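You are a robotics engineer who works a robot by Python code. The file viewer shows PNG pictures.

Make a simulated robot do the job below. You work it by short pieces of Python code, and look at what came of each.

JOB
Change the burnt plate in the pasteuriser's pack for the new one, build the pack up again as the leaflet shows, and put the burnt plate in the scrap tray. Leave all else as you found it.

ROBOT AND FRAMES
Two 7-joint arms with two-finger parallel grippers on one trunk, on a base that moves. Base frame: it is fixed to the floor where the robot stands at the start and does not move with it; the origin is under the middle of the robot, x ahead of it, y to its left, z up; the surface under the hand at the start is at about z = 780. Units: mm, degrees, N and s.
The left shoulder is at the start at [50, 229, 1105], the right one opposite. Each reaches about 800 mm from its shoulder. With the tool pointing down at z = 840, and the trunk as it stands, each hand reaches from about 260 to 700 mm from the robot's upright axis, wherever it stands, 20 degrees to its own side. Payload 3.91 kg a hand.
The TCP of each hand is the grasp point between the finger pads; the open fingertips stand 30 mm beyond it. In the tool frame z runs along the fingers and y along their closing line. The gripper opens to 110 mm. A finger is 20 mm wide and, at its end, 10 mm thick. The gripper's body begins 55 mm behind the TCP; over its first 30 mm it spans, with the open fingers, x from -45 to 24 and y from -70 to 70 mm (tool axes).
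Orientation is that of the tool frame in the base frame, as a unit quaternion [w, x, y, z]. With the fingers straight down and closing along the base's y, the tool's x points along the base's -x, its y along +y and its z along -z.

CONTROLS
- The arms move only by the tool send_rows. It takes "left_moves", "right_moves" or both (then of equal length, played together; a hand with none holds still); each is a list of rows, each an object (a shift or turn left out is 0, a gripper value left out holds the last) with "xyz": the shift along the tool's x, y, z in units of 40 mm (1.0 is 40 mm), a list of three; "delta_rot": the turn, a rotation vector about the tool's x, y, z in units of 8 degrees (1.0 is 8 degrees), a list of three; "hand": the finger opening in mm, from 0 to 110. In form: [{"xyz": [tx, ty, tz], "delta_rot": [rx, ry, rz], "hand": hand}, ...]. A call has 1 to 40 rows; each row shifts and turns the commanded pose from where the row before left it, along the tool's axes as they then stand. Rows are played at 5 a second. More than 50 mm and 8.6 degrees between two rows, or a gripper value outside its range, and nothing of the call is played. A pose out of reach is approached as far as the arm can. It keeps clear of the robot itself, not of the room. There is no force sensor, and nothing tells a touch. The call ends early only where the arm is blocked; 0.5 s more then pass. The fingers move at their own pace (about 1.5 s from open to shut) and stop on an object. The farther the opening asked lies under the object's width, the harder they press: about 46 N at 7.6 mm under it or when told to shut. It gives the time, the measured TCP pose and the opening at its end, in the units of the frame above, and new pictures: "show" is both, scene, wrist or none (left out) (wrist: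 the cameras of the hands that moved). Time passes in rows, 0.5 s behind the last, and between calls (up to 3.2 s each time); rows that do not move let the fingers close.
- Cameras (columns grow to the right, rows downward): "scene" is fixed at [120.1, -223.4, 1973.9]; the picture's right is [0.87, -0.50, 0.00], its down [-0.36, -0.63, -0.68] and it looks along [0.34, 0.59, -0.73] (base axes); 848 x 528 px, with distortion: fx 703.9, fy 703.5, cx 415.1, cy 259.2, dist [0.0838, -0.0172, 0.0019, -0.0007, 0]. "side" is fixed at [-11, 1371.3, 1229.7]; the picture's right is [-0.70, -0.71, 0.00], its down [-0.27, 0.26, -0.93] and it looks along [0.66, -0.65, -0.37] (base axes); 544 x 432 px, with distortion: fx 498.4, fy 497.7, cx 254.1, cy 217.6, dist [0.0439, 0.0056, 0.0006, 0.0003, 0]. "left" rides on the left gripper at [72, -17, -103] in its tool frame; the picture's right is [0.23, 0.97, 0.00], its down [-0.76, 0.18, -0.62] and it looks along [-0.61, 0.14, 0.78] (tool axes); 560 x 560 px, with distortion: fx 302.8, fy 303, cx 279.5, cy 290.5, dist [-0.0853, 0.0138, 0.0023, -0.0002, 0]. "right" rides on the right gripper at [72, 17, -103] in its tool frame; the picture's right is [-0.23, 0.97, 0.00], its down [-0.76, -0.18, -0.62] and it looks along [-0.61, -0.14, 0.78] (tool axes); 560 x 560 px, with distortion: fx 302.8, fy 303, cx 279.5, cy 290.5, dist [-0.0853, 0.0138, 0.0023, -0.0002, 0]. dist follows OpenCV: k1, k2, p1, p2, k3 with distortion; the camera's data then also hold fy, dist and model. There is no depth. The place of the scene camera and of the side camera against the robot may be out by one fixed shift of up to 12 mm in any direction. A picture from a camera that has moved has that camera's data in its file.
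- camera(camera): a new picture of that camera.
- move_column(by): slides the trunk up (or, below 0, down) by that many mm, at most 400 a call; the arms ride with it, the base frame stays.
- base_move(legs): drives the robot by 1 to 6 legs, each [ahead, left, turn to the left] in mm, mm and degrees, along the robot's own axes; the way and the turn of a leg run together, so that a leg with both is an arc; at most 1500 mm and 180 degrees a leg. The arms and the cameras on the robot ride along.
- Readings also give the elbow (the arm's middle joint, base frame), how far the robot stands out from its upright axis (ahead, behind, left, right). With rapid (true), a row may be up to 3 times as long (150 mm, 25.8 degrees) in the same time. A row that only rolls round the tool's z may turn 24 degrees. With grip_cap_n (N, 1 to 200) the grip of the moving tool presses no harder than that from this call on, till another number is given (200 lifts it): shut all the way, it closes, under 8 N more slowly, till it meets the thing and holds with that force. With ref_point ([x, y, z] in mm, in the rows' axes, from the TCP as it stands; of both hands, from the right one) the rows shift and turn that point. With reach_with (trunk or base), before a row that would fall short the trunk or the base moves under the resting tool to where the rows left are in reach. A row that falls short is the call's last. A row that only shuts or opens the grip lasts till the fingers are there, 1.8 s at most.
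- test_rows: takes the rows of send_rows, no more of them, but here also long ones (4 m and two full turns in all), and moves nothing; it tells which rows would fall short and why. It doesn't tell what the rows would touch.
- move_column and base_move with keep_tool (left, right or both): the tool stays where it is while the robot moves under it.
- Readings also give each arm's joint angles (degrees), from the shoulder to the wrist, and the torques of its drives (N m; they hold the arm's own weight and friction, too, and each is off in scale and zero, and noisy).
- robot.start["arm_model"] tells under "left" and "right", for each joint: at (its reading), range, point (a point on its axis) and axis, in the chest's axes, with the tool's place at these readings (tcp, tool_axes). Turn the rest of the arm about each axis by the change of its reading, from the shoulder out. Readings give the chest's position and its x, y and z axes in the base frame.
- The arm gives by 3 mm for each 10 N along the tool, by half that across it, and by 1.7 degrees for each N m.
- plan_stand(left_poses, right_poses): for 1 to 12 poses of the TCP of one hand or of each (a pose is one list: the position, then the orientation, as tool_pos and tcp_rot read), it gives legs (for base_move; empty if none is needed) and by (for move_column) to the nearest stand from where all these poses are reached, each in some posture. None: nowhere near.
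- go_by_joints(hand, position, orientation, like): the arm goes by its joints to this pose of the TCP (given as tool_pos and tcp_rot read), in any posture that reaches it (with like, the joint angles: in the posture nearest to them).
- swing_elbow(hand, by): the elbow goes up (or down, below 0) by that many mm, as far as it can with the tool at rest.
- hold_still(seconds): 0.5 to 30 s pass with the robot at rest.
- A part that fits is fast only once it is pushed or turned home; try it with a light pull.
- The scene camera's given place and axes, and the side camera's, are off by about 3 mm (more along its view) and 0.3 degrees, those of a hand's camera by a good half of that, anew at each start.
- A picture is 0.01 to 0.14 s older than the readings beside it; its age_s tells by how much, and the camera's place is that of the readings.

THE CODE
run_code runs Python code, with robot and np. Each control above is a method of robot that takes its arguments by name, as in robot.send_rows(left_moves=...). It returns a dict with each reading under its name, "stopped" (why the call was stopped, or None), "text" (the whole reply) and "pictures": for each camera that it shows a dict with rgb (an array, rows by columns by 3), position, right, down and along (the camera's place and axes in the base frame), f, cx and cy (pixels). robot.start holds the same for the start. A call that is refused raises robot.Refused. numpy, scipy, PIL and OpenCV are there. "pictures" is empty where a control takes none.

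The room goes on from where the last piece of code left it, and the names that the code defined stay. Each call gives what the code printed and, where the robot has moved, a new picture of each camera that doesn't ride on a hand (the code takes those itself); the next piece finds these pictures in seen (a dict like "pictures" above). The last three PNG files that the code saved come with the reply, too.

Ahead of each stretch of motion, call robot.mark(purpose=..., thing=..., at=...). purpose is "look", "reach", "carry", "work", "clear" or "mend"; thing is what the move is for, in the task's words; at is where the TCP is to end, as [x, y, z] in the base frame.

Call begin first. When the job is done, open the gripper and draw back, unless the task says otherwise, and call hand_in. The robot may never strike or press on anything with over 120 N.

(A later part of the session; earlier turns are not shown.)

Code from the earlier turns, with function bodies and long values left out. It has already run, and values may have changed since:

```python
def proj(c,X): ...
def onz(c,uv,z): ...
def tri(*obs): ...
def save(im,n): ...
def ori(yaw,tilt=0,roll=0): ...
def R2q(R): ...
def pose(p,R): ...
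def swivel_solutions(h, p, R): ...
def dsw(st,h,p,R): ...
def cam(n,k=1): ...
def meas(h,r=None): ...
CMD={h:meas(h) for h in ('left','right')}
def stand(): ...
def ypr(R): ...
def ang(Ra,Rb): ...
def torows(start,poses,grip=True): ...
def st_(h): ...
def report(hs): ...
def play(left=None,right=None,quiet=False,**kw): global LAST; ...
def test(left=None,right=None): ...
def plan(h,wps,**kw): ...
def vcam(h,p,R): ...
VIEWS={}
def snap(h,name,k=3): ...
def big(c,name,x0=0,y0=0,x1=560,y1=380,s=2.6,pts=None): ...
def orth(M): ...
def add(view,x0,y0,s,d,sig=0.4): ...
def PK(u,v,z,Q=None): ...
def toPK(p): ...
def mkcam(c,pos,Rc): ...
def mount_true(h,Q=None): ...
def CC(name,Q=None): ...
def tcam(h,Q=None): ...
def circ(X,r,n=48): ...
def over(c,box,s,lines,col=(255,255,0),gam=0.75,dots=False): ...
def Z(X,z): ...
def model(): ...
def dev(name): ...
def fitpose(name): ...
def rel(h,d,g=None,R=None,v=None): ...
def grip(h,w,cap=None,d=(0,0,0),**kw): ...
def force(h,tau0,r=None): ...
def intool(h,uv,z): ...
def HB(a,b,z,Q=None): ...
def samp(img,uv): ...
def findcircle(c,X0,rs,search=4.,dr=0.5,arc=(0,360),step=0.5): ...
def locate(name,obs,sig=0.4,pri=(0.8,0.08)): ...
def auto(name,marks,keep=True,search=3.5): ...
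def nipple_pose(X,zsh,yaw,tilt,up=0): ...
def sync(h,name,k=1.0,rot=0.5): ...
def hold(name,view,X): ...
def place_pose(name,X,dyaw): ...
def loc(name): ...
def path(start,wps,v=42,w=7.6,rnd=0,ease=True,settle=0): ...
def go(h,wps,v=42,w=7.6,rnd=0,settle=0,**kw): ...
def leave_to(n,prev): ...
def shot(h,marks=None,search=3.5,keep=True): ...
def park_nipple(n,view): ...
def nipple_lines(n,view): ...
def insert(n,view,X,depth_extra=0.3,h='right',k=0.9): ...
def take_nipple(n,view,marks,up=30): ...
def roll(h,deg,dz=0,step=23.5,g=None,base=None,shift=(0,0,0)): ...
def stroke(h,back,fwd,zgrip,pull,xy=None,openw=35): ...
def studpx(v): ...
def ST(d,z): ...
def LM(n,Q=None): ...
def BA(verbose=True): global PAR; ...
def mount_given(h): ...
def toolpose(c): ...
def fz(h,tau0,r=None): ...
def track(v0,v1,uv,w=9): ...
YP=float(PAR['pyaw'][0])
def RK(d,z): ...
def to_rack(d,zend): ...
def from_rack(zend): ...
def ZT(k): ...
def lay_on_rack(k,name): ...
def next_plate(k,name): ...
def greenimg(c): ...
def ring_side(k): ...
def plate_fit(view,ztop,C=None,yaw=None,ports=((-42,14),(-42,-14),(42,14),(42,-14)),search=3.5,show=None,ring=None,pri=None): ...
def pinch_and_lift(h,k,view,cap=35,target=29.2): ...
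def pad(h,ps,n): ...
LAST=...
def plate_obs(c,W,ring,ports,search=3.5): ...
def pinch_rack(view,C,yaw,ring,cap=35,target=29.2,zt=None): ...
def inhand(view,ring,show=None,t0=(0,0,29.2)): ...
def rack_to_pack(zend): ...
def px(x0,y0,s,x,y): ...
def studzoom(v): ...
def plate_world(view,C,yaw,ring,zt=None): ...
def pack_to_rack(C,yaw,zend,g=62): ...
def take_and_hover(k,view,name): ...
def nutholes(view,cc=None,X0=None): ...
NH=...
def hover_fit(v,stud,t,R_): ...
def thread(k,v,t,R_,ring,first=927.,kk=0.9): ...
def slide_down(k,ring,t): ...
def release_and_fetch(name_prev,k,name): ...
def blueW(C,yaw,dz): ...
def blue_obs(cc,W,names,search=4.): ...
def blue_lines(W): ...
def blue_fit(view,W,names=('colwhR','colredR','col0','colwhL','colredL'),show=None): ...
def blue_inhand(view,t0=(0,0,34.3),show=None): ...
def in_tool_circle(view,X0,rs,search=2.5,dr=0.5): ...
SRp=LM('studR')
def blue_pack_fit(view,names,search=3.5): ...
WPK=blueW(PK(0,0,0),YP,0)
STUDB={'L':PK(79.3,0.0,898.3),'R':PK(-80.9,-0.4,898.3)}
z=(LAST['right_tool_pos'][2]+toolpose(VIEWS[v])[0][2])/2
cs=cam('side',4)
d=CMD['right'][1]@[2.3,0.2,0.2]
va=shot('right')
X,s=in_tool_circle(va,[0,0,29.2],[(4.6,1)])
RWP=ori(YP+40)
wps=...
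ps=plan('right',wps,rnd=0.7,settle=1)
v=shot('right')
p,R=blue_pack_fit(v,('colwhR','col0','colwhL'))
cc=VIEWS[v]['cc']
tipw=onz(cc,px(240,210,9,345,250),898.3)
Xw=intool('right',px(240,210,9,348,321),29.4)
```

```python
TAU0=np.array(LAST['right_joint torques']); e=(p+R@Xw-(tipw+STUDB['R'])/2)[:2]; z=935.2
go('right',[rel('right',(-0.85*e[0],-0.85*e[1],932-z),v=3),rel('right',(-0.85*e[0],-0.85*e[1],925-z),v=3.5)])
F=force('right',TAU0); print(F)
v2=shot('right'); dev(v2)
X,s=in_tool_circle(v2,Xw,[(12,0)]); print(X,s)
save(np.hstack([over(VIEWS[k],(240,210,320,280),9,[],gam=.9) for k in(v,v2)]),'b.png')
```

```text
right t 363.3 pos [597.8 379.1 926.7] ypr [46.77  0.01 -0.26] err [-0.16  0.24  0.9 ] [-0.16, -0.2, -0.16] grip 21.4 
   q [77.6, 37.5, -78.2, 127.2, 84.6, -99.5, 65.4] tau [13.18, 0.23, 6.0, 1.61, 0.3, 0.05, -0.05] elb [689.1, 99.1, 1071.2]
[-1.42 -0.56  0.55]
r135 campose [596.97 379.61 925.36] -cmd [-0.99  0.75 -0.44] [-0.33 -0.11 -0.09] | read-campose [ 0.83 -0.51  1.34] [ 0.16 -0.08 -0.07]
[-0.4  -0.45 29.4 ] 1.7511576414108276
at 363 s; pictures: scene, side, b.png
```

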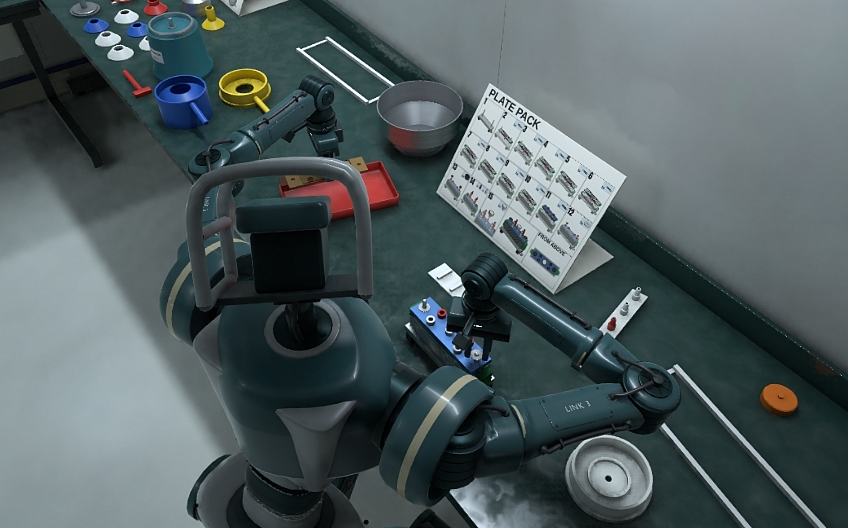

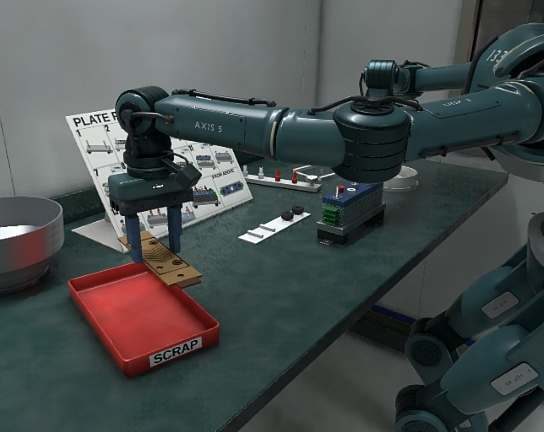

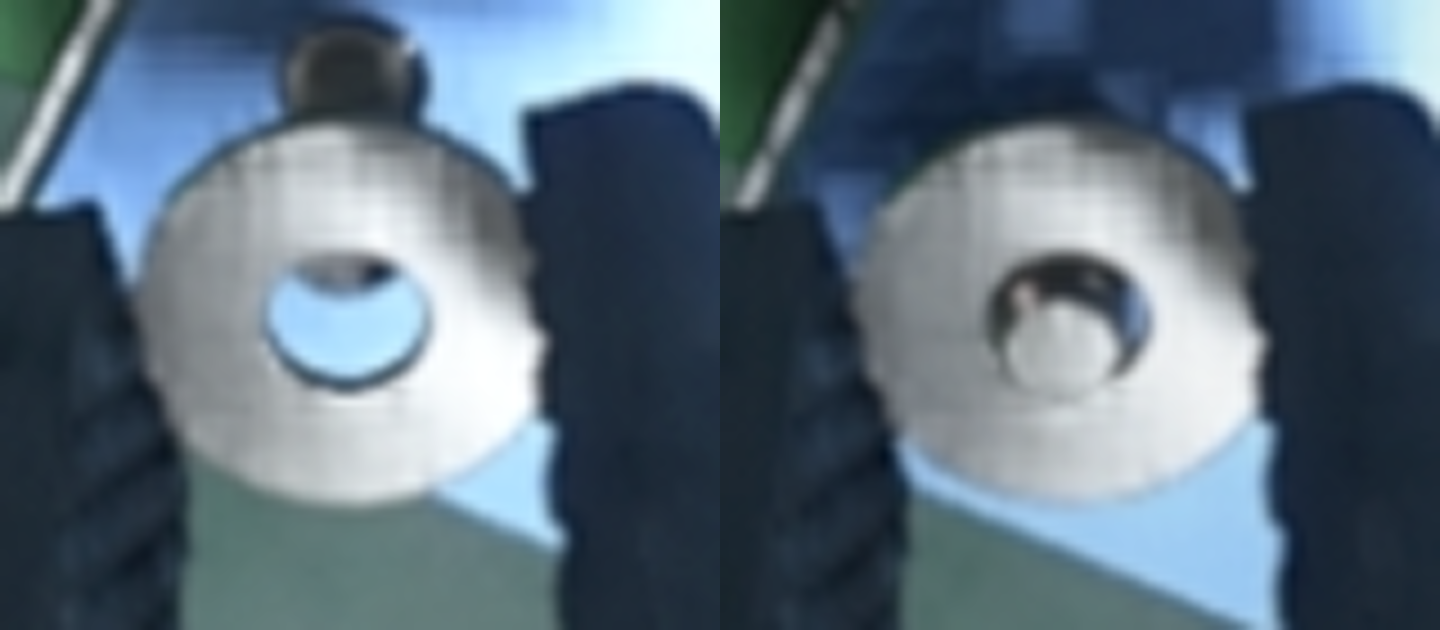

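```python
TAU0=np.array(LAST['right_joint torques']); z=(LAST['right_tool_pos'][2]+toolpose(VIEWS[v2])[0][2])/2; d=CMD['right'][1]@[0,-0.4,0]
go('right',[rel('right',(d[0],d[1],906.6-z),v=6)])
F=force('right',TAU0); print(F)
v3=shot('right'); dev(v3)
save(over(VIEWS[v3],(220,170,340,290),8,[],gam=.9),'b.png')
# nuts on the strip
def avgcam(view):
    c=VIEWS[view]; p0,R0=toolpose(c); p0=(p0+c['tcp'][0])/2; t,M=mount_true(c['hand']); return mkcam(c,p0+R0@t,M@R0.T)
for n in('r124','r125'):
    cc=avgcam(n)
    for zz in(797.6,799,800.5):
        X,s=findcircle(cc,Z(NH[1],zz),[(4.7,0),(14.2,0)],4); print(n,X,s)
for n in('r97','r103','r115'):
    cc=VIEWS[n]['cc']
    for zz in(797.6,799,800.5):
        print(n,[findcircle(cc,Z(a,zz),[(4.5,1),(14.2,0)],4)[0] for a in NH])
```

```text
right t 364.7 pos [597.4 380.1 908. ] ypr [46.77 -0.2  -0.16] err [-0.85  1.52  1.63] [-0.26, 0.01, -0.16] grip 21.4 
   q [77.1, 37.9, -81.0, 126.7, 82.5, -97.0, 64.7] tau [12.72, -0.18, 6.28, 1.68, 0.18, 0.08, -0.11] elb [688.2, 97.9, 1063.6]
[-0.53  1.13 -0.59]
r136 campose [598.56 379.54 906.69] -cmd [0.31 0.95 0.31] [-0.18  0.05 -0.21] | read-campose [-1.16  0.56  1.31] [-0.07 -0.04  0.05]
r124 [720.46 538.64 797.6 ] 4.086827754974365
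r124 [720.26 538.34 799.  ] 4.026313781738281
r124 [720.36 537.54 800.5 ] 3.9213147163391113
r125 [720.06 539.64 797.6 ] 4.16724157333374
r125 [720.06 539.24 799.  ] 4.150844097137451
r125 [719.56 538.14 800.5 ] 4.128513336181641
r97 [array([729.53, 492.37, 797.6 ]), array([721.66, 540.14, 797.6 ])]
r97 [array([728.63, 491.67, 799.  ]), array([720.96, 539.24, 799.  ])]
r97 [array([727.73, 491.07, 800.5 ]), array([719.86, 538.34, 800.5 ])]
r103 [array([729.43, 492.17, 797.6 ]), array([721.96, 539.94, 797.6 ])]
r103 [array([728.63, 491.57, 799.  ]), array([721.16, 538.94, 799.  ])]
r103 [array([727.53, 490.97, 800.5 ]), array([720.36, 537.94, 800.5 ])]
r115 [array([728.93, 492.97, 797.6 ]), array([721.56, 540.14, 797.6 ])]
r115 [array([728.13, 492.17, 799.  ]), array([720.76, 539.24, 799.  ])]
r115 [array([727.43, 491.27, 800.5 ]), array([719.86, 538.34, 800.5 ])]
at 365 s; pictures: scene, side, b.png
```

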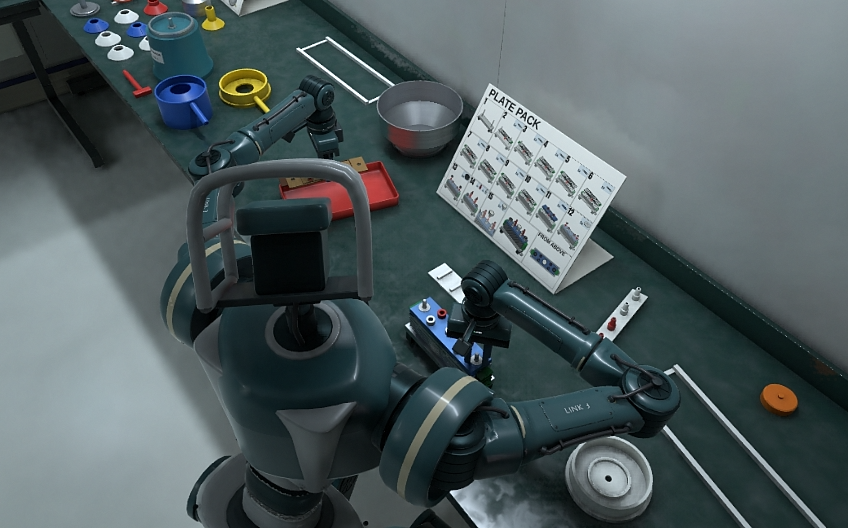

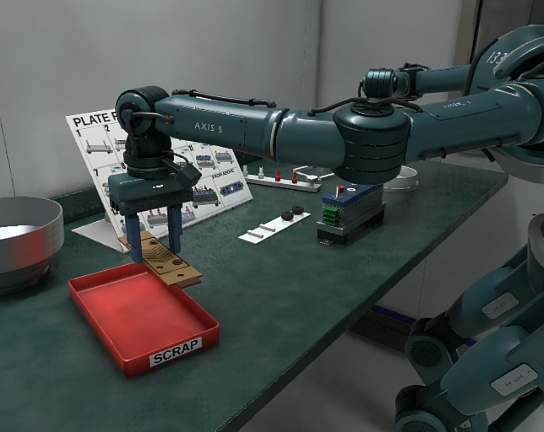

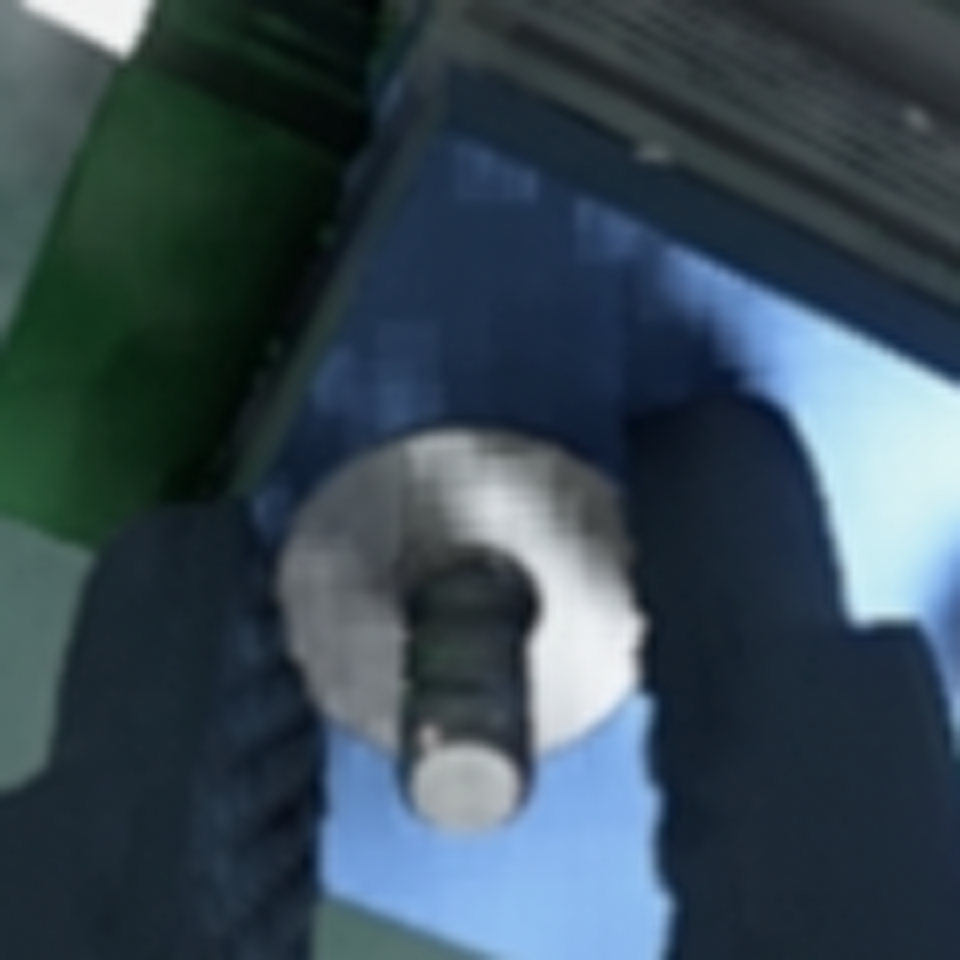

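```python
robot.mark(purpose='clear',thing='second washer',at=list(Z(SRp,942)))
grip('right',29,d=(0,0,-0.4),quiet=True)
NUT={'R':np.array([728.2,491.7,799.3]),'L':np.array([720.5,538.8,799.3])}
robot.mark(purpose='reach',thing='nut',at=list(Z(NUT['R'],819.5)))
RN=ori(155)
wps=[(Z(CMD['right'][0],920),None,None,10),(Z(CMD['right'][0],941),ori(YP+48),32,20),(PK(-20,75,932),ori(100),37),(Z(NUT['R'],880),ori(148),37),(Z(NUT['R'],843),RN,37,20)]
ps=plan('right',wps,rnd=0.7,settle=1); test(right=ps); play(right=ps)
v=shot('right'); dev(v); c=CC(v)
save(over(c,(150,100,420,340),4,[circ(NUT[k],r,16) for k in NUT for r in(14.3,4.6)],dots=True,gam=.8),'a.png')
cs=cam('scene',4); save(over(cs,(390,270,520,400),8,[]),'c.png')
```

```text
right 20 every row is in reach
right t 369.5 pos [727.6 492.4 842.1] ypr [154.93  -0.     0.  ] err [-0.6  0.7 -0.9] [0.0, 0.0, -0.07] grip 36.7 
   q [76.9, 19.5, -86.8, 82.0, 78.0, -87.0, -68.6] tau [19.07, 1.28, 6.94, 2.57, 0.07, -0.03, -0.1] elb [689.4, 193.4, 1053.6]
r137 campose [728.   492.12 842.78] -cmd [-0.2   0.42 -0.22] [ 0.04 -0.02 -0.14] | read-campose [-0.4   0.28 -0.68] [-0.04  0.02  0.07]
at 370 s; pictures: scene, side, a.png, c.png
```

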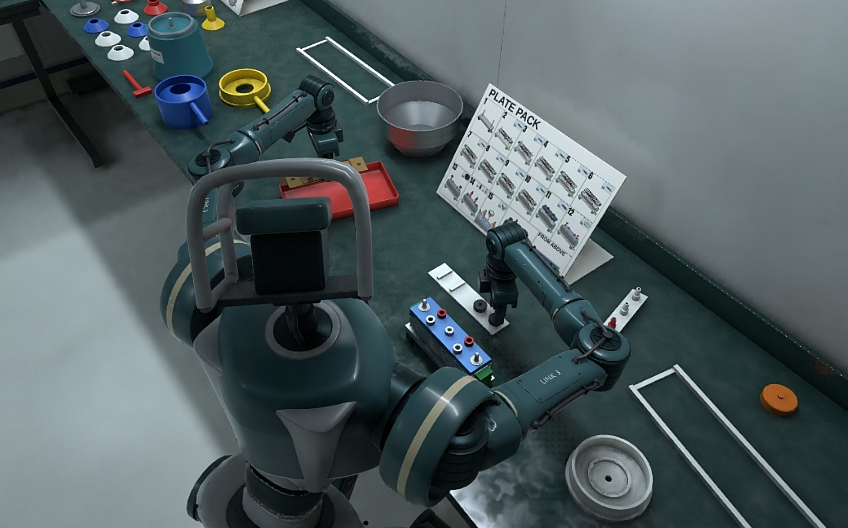

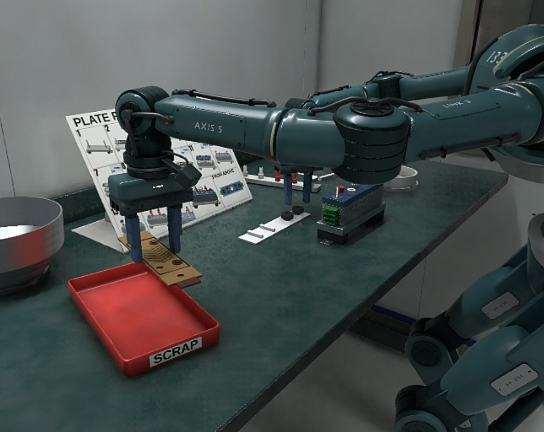

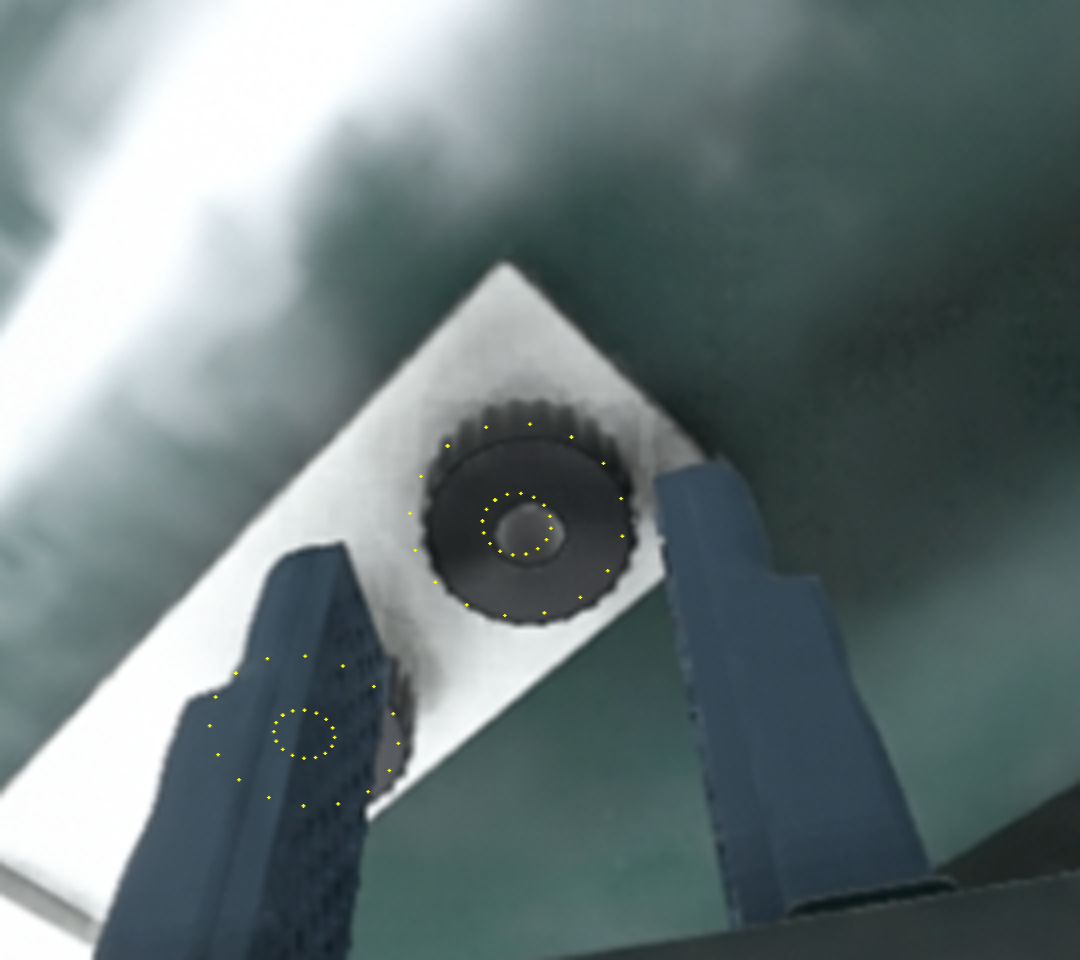

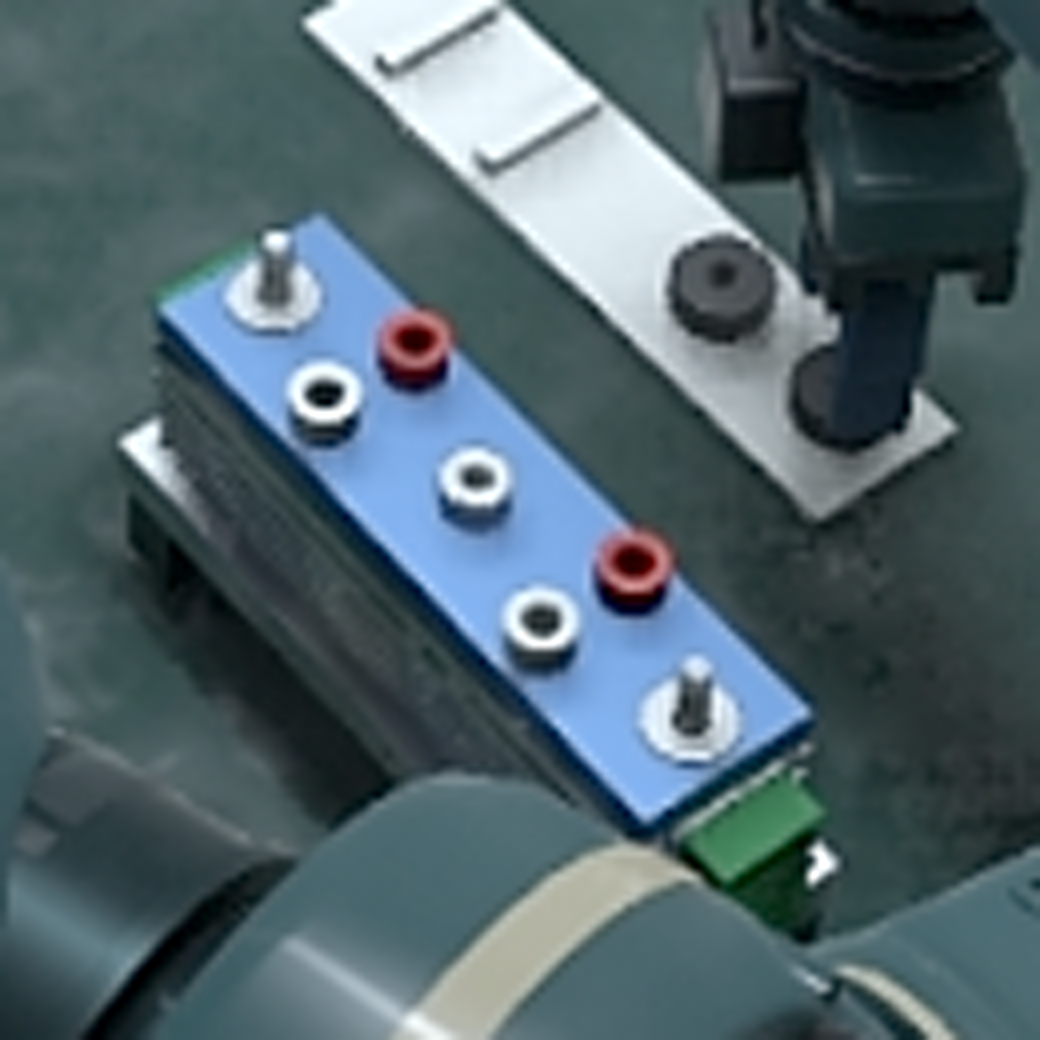

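```python
uv=px(150,100,4,530,534)
Xn,rs=tri((avgcam(v),uv),(VIEWS['r97']['cc'],proj(VIEWS['r97']['cc'],[729.53,492.37,797.6])[0]),(VIEWS['r115']['cc'],proj(VIEWS['r115']['cc'],[728.93,492.97,797.6])[0])); print(Xn,rs)
z=(LAST['right_tool_pos'][2]+toolpose(VIEWS[v])[0][2])/2
NT=798.8
X=intool('right',uv,z-NT); print(X)
d=CMD['right'][1]@[X[0],X[1],0]
go('right',[rel('right',(d[0]*.7,d[1]*.7,-8),v=7),rel('right',(d[0]*.9,d[1]*.9,819.3-z),v=7)])
v=shot('right'); dev(v)
z=(LAST['right_tool_pos'][2]+toolpose(VIEWS[v])[0][2])/2
X,s=in_tool_circle(v,[0,0,z-NT],[(4.7,0),(14.2,0)]); print(X,s)
c=dict(tcam('right')); c['rgb']=VIEWS[v]['rgb']
save(over(c,(210,190,350,320),7,[circ(X,4.7,16),circ(X,14.2,24)],dots=True,gam=.7),'a.png')
```

```text
[726.73 490.73 801.6 ] [0.3, 0.3, 0.5]
[-1.59  1.78 43.64]
right t 370.9 pos [727.3 491.6 818.1] ypr [154.82  -0.     0.  ] err [ 1.07  0.75 -1.76] [0.0, 0.0, -0.18] grip 36.7 
   q [74.6, 19.3, -87.8, 81.1, 76.1, -84.9, -68.8] tau [18.53, -0.26, 6.7, 2.18, 0.07, 0.04, -0.03] elb [684.4, 194.8, 1040.5]
r138 campose [725.72 490.13 818.39] -cmd [-0.51 -0.72 -1.47] [ 0.05  0.07 -0.12] | read-campose [ 1.58  1.47 -0.29] [-0.05 -0.07 -0.06]
[-0.5   0.2  19.44] 3.9938371181488037
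at 371 s; pictures: scene, side, a.png
```

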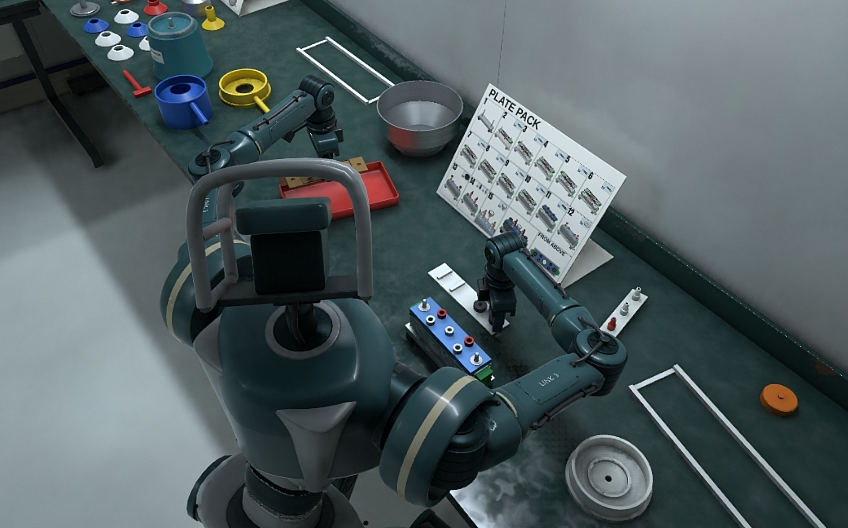

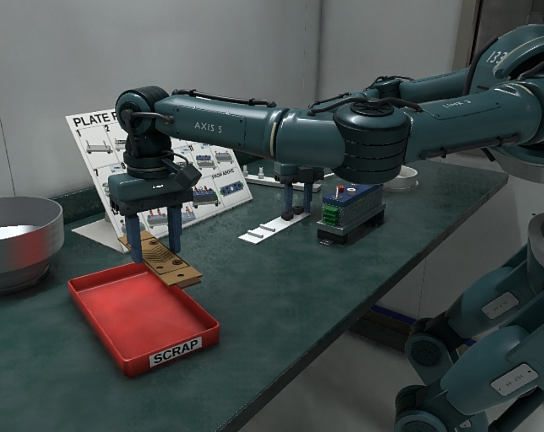

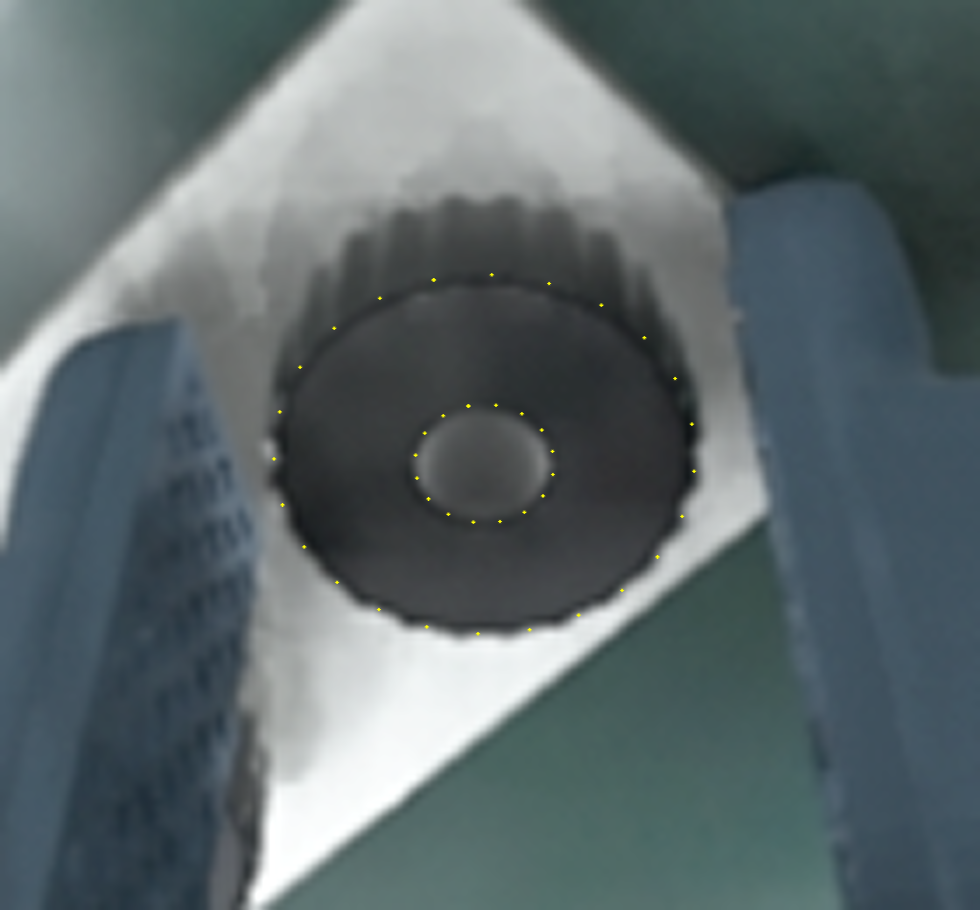

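```python
print(intool('right',px(210,190,7,484,196),z-783.6), intool('right',px(210,190,7,484,636),z-NT), intool('right',px(210,190,7,272,455),z-NT),intool('right',px(210,190,7,700,450),z-NT))
for zz in(797.6,798.8,800,801): print(zz,intool('right',px(210,190,7,484,464),z-zz))
print([ (n,VIEWS[n]['tcp'][0].round(1),round(ypr(VIEWS[n]['tcp'][1])[0])) for n in ['r%d'%i for i in range(30,42)]+['r%d'%i for i in range(49,58)]])
save(np.vstack([np.hstack([over(VIEWS[k],(225,195,335,305),4,[],gam=.6) for k in ks]) for ks in(('r32','r37','r38'),('r39','r40','r57'))]),'a.png')
```

```text
[11.71  3.02 34.64] [-14.56  -3.08  19.44] [  3.46 -13.54  19.44] [-2.66 14.62 19.44]
797.6 [-1.2   0.04 20.64]
798.8 [-0.48  0.21 19.44]
800 [ 0.25  0.38 18.24]
801 [ 0.86  0.52 17.24]
[('r30', array([597.8, 378.7, 942.5]), -40), ('r31', array([597.1, 381. , 911. ]), -40), ('r32', array([596.9, 378.9, 911.6]), 8), ('r33', array([597. , 378.9, 911.6]), 8), ('r34', array([597.9, 380.6, 912.5]), -92), ('r35', array([597.4, 379.5, 911.9]), -82), ('r36', array([597.7, 381.4, 914.9]), -82), ('r37', array([597.2, 380.1, 916.5]), -82), ('r38', array([598.7, 379.4, 919.7]), -82), ('r39', array([726.8, 492.3, 820.2]), -145), ('r40', array([727.9, 492.5, 819.8]), -145), ('r41', array([595.9, 378.6, 935.6]), 152), ('r49', array([579.4, 539.2, 942.1]), -50), ('r50', array([577.5, 539.7, 913.6]), -50), ('r51', array([578.6, 538.4, 913.4]), -82), ('r52', array([579.5, 538.6, 915.5]), -82), ('r53', array([578.9, 538.9, 916.6]), -82), ('r54', array([578.7, 538.5, 917.7]), -82), ('r55', array([577.5, 539.7, 918.3]), -92), ('r56', array([720. , 538.4, 825. ]), -155), ('r57', array([720. , 536.5, 819. ]), -155)]
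at 371 s; pictures: a.png
```

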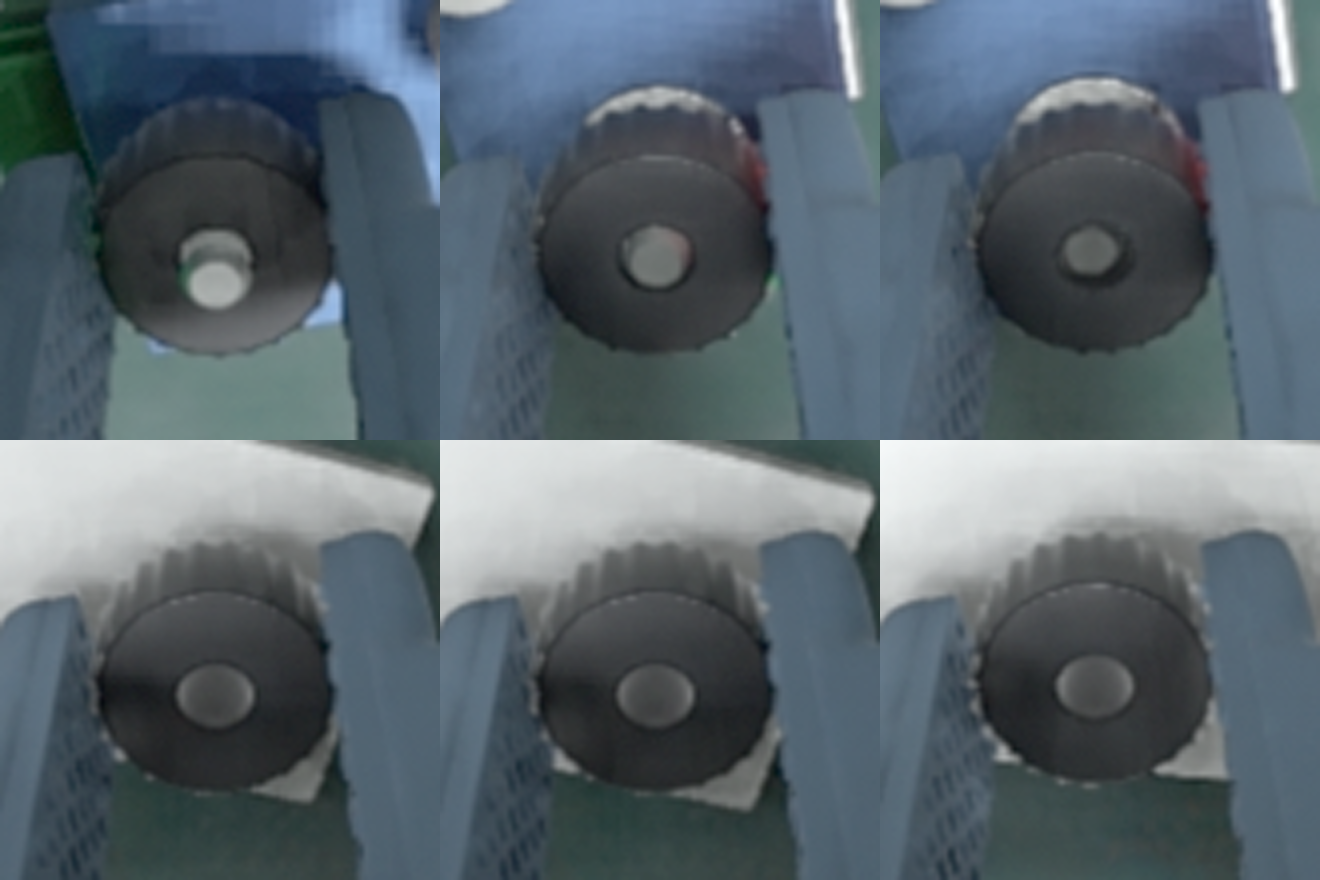

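```python
NT=801.4
d=CMD['right'][1]@[1.1,0.4,-0.8]
grip('right',0,200,d=d)
va=shot('right'); z=(LAST['right_tool_pos'][2]+toolpose(VIEWS[va])[0][2]+2*(z+0.8))/4
XN,s=in_tool_circle(va,[0,0,z-NT],[(4.7,0),(14.0,0)]); print(XN,s)
assert 26<LAST['right_grip_width']<31
robot.mark(purpose='carry',thing='nut',at=list(Z(SRp,917)))
Y1=273.
wps=[rel('right',(0,0,10),v=8),(CMD['right'][0]+[-3,-3,60],ori(165),None,25),(PK(-40,75,940),ori(215)),(Z(SRp,952)+[5,3,0],ori(262)),(Z(SRp,947),ori(Y1)),(Z(SRp,939),ori(Y1),None,8)]
ps=plan('right',wps,rnd=0.7,settle=1); test(right=ps); play(right=ps)
v=shot('right'); dev(v)
save(over(CC(v),(100,0,460,350),3,blue_lines(WPK)+[circ(STUDB['R'],3,12)],dots=True,gam=.9),'a.png')
save(np.hstack([over(VIEWS[k],(235,190,325,300),8,[],gam=.7) for k in(va,v)]),'b.png')
```

```text
right t 371.6 pos [727.1 491.2 819.2] ypr [154.82  -0.     0.  ] err [ 0.04  1.18 -1.46] [0.0, 0.0, -0.18] grip 28.4 
   q [74.7, 19.4, -87.7, 81.0, 76.2, -85.0, -68.9] tau [18.95, 0.26, 7.09, 2.04, 0.12, -0.1, -0.12] elb [688.9, 195.3, 1040.9]
[ 0.4   0.2  18.01] 3.778327465057373
right 21 every row is in reach
right t 376.0 pos [599.5 379.1 938.7] ypr [-87.08   0.08   0.08] err [ 1.41 -0.31 -0.3 ] [-0.08, -0.08, -0.08] grip 28.4 
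   q [85.1, 38.4, -82.8, 126.9, 89.4, -95.6, -160.8] tau [13.01, 0.14, 6.12, 0.43, 0.12, 0.03, -0.07] elb [693.2, 99.2, 1097.0]
r140 campose [598.84 378.72 938.47] -cmd [ 0.75 -0.69 -0.53] [-0.07  0.04 -0.05] | read-campose [0.66 0.38 0.23] [-0.01 -0.12 -0.03]
at 376 s; pictures: scene, side, a.png, b.png
```

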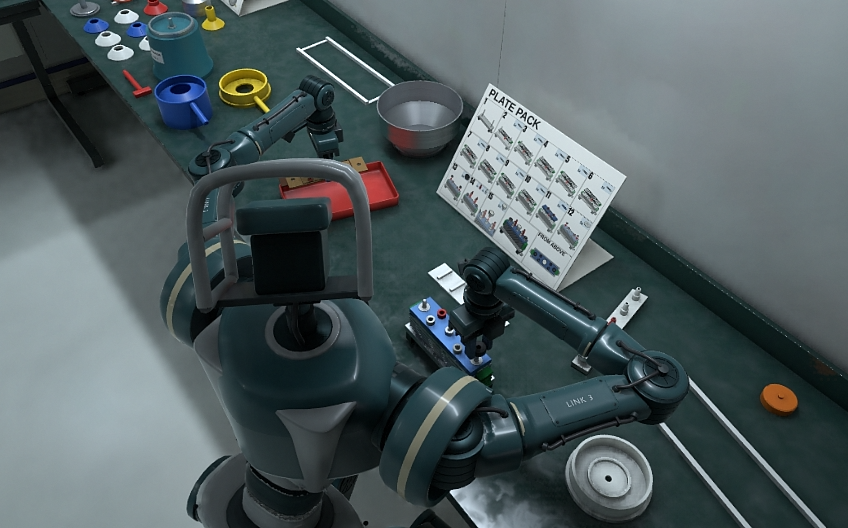

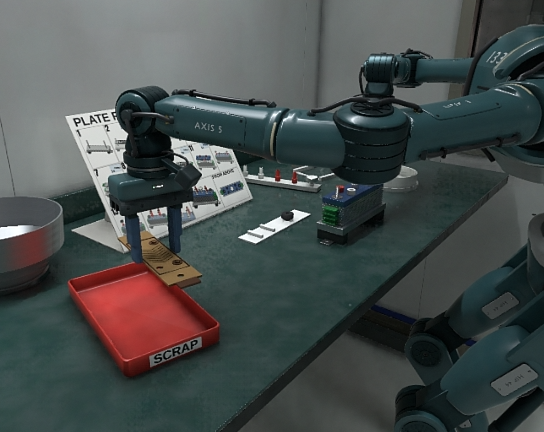

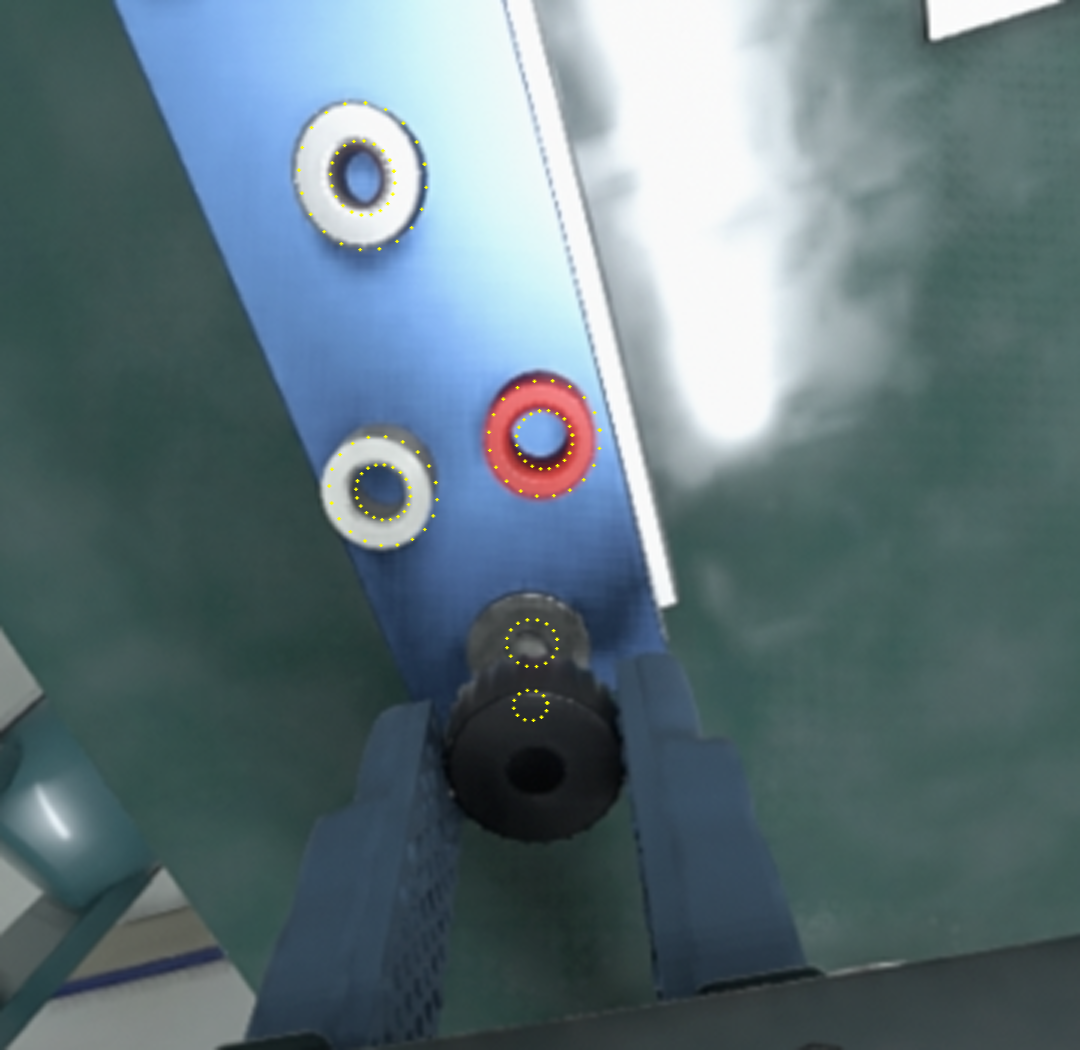

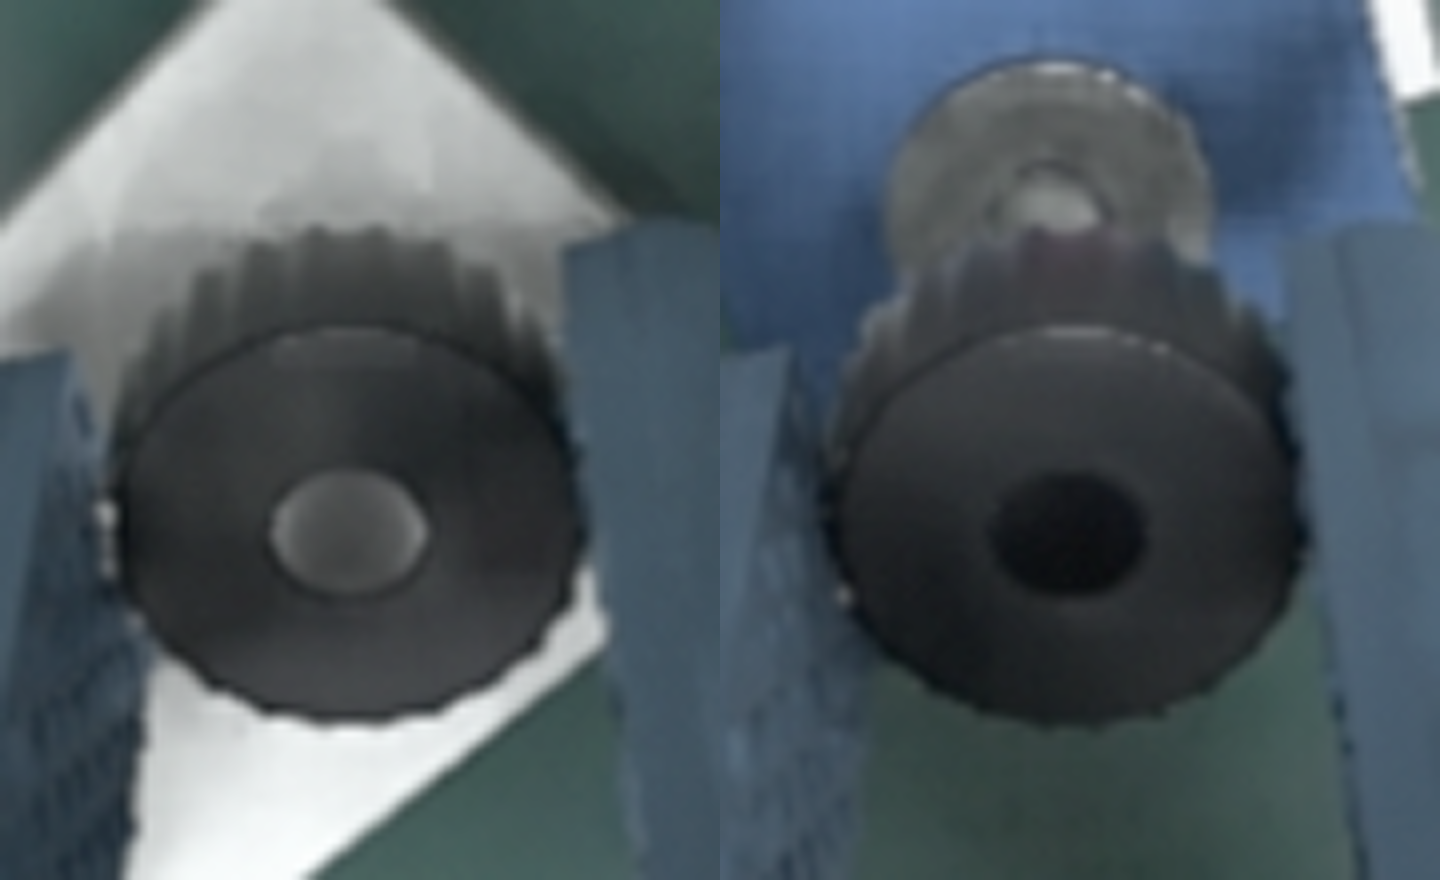

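```python
p,R=blue_pack_fit(v,('colwhR','colredR','col0'))
STUDB['R']=PK(-80.75,-0.55,898.3)
XNb=np.array([0.3,0.15,35.8]); e=(p+R@XNb-STUDB['R']); print('off',e)
z=(p[2]+LAST['right_tool_pos'][2]+toolpose(VIEWS[v])[0][2])/3
TAU0=np.array(LAST['right_joint torques'])
go('right',[rel('right',(-0.85*e[0],-0.85*e[1],935.5-z),v=3),rel('right',(-0.85*e[0],-0.85*e[1],929-z),v=3.5)])
F=force('right',TAU0); print(F)
v2=shot('right'); dev(v2); p2,R2=blue_pack_fit(v2,('colwhR','colredR','col0')); print('off',p2+R2@XNb-STUDB['R'])
save(np.hstack([over(VIEWS[k],(235,190,325,300),8,[],gam=.7) for k in(v,v2)]),'b.png')
```

```text
colwhR [-1.1  0. ] 5.05   colredR [-0.8 -0.4] 3.08   col0 [0.4 0.1] 4.38
r140 tool [599.5  378.62 937.51] [-86.92   0.07  -0.04] shift [ 0.33 -0.29 -1.07] -cmd [ 1.41 -0.79 -1.49] res px [0.6, 0.1, 0.3, -0.6, -2.4, 0.4]
off [1.99 0.15 3.41]
right t 377.1 pos [597.4 379.7 927.8] ypr [-87.08   0.08   0.08] err [ 1.    0.42 -1.97] [-0.08, -0.08, -0.08] grip 28.4 
   q [83.9, 38.3, -83.8, 127.2, 87.7, -94.9, -160.4] tau [12.83, 0.24, 5.87, 0.56, 0.26, 0.02, -0.08] elb [695.2, 95.2, 1094.3]
[-0.33 -0.6  -0.37]
r141 campose [596.42 380.01 928.52] -cmd [ 0.02  0.73 -1.25] [-0.03  0.09 -0.07] | read-campose [ 0.98 -0.31 -0.72] [-0.05 -0.18 -0.01]
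   colwhR [-1.4  1.1] 5.02   colredR [-1.   0.7] 3.18   col0 [0.  1.3] 4.25
r141 tool [597.32 378.73 927.25] [-86.93   0.02  -0.1 ] shift [ 0.41 -1.12 -0.91] -cmd [ 0.91 -0.55 -2.52] res px [0.7, 0.1, 0.3, -0.6, -2.2, 0.4]
off [-0.23  0.29 -6.85]
at 377 s; pictures: scene, side, b.png
```

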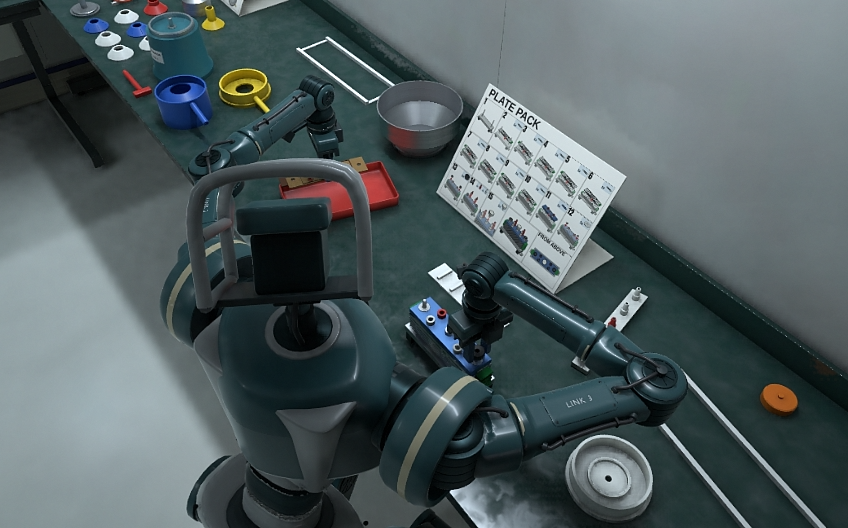

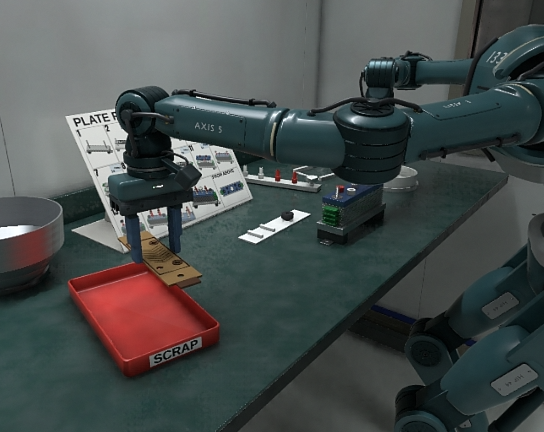

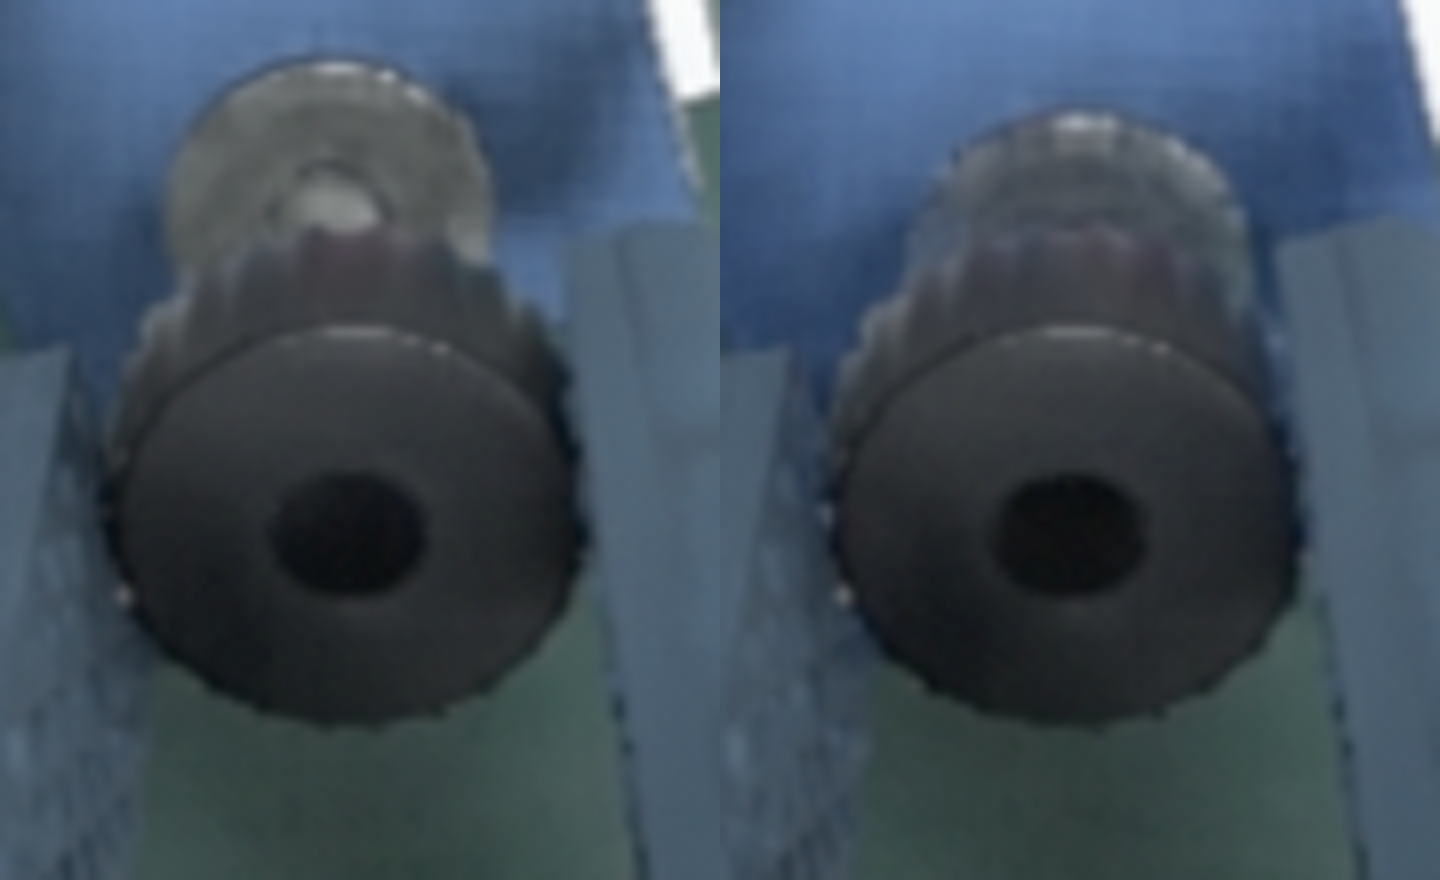

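```python
TAU0=np.array(LAST['right_joint torques'])
go('right',[rel('right',(0,0,-11.3),v=4)])
F=force('right',TAU0); print(F)
v3=shot('right'); dev(v3); p3,R3=blue_pack_fit(v3,('colwhR','colredR')); print('off',p3+R3@XNb-STUDB['R'])
save(np.hstack([over(VIEWS[k],(235,190,325,300),8,[],gam=.7) for k in('r37',v3)]),'b.png')
```

```text
right t 378.2 pos [596.5 379.6 918.1] ypr [-87.25   0.08   0.08] err [ 0.1   0.32 -0.37] [-0.08, -0.08, -0.25] grip 28.4 
   q [82.8, 38.4, -84.7, 127.2, 85.9, -94.0, -160.6] tau [13.01, 0.76, 5.7, 2.28, 0.34, -0.37, 0.0] elb [688.7, 93.8, 1088.9]
[-2.68 -4.58  3.43]
r142 campose [597.99 378.87 917.5 ] -cmd [ 1.59 -0.41 -0.97] [ 0.05 -0.05 -0.22] | read-campose [-1.49  0.73  0.6 ] [-0.12 -0.04 -0.03]
   colwhR [-0.1 -0.2] 5.15   colredR [ 0.1 -0.7] 3.28
r142 tool [597.96 379.23 917.12] [-87.18  -0.04   0.04] shift [ 0.72 -0.01 -0.68] -cmd [ 1.56 -0.05 -1.35] res px [0.3, 0.5, -0.2, -0.5]
off [  0.5    0.83 -16.98]
at 378 s; pictures: scene, side, b.png
```

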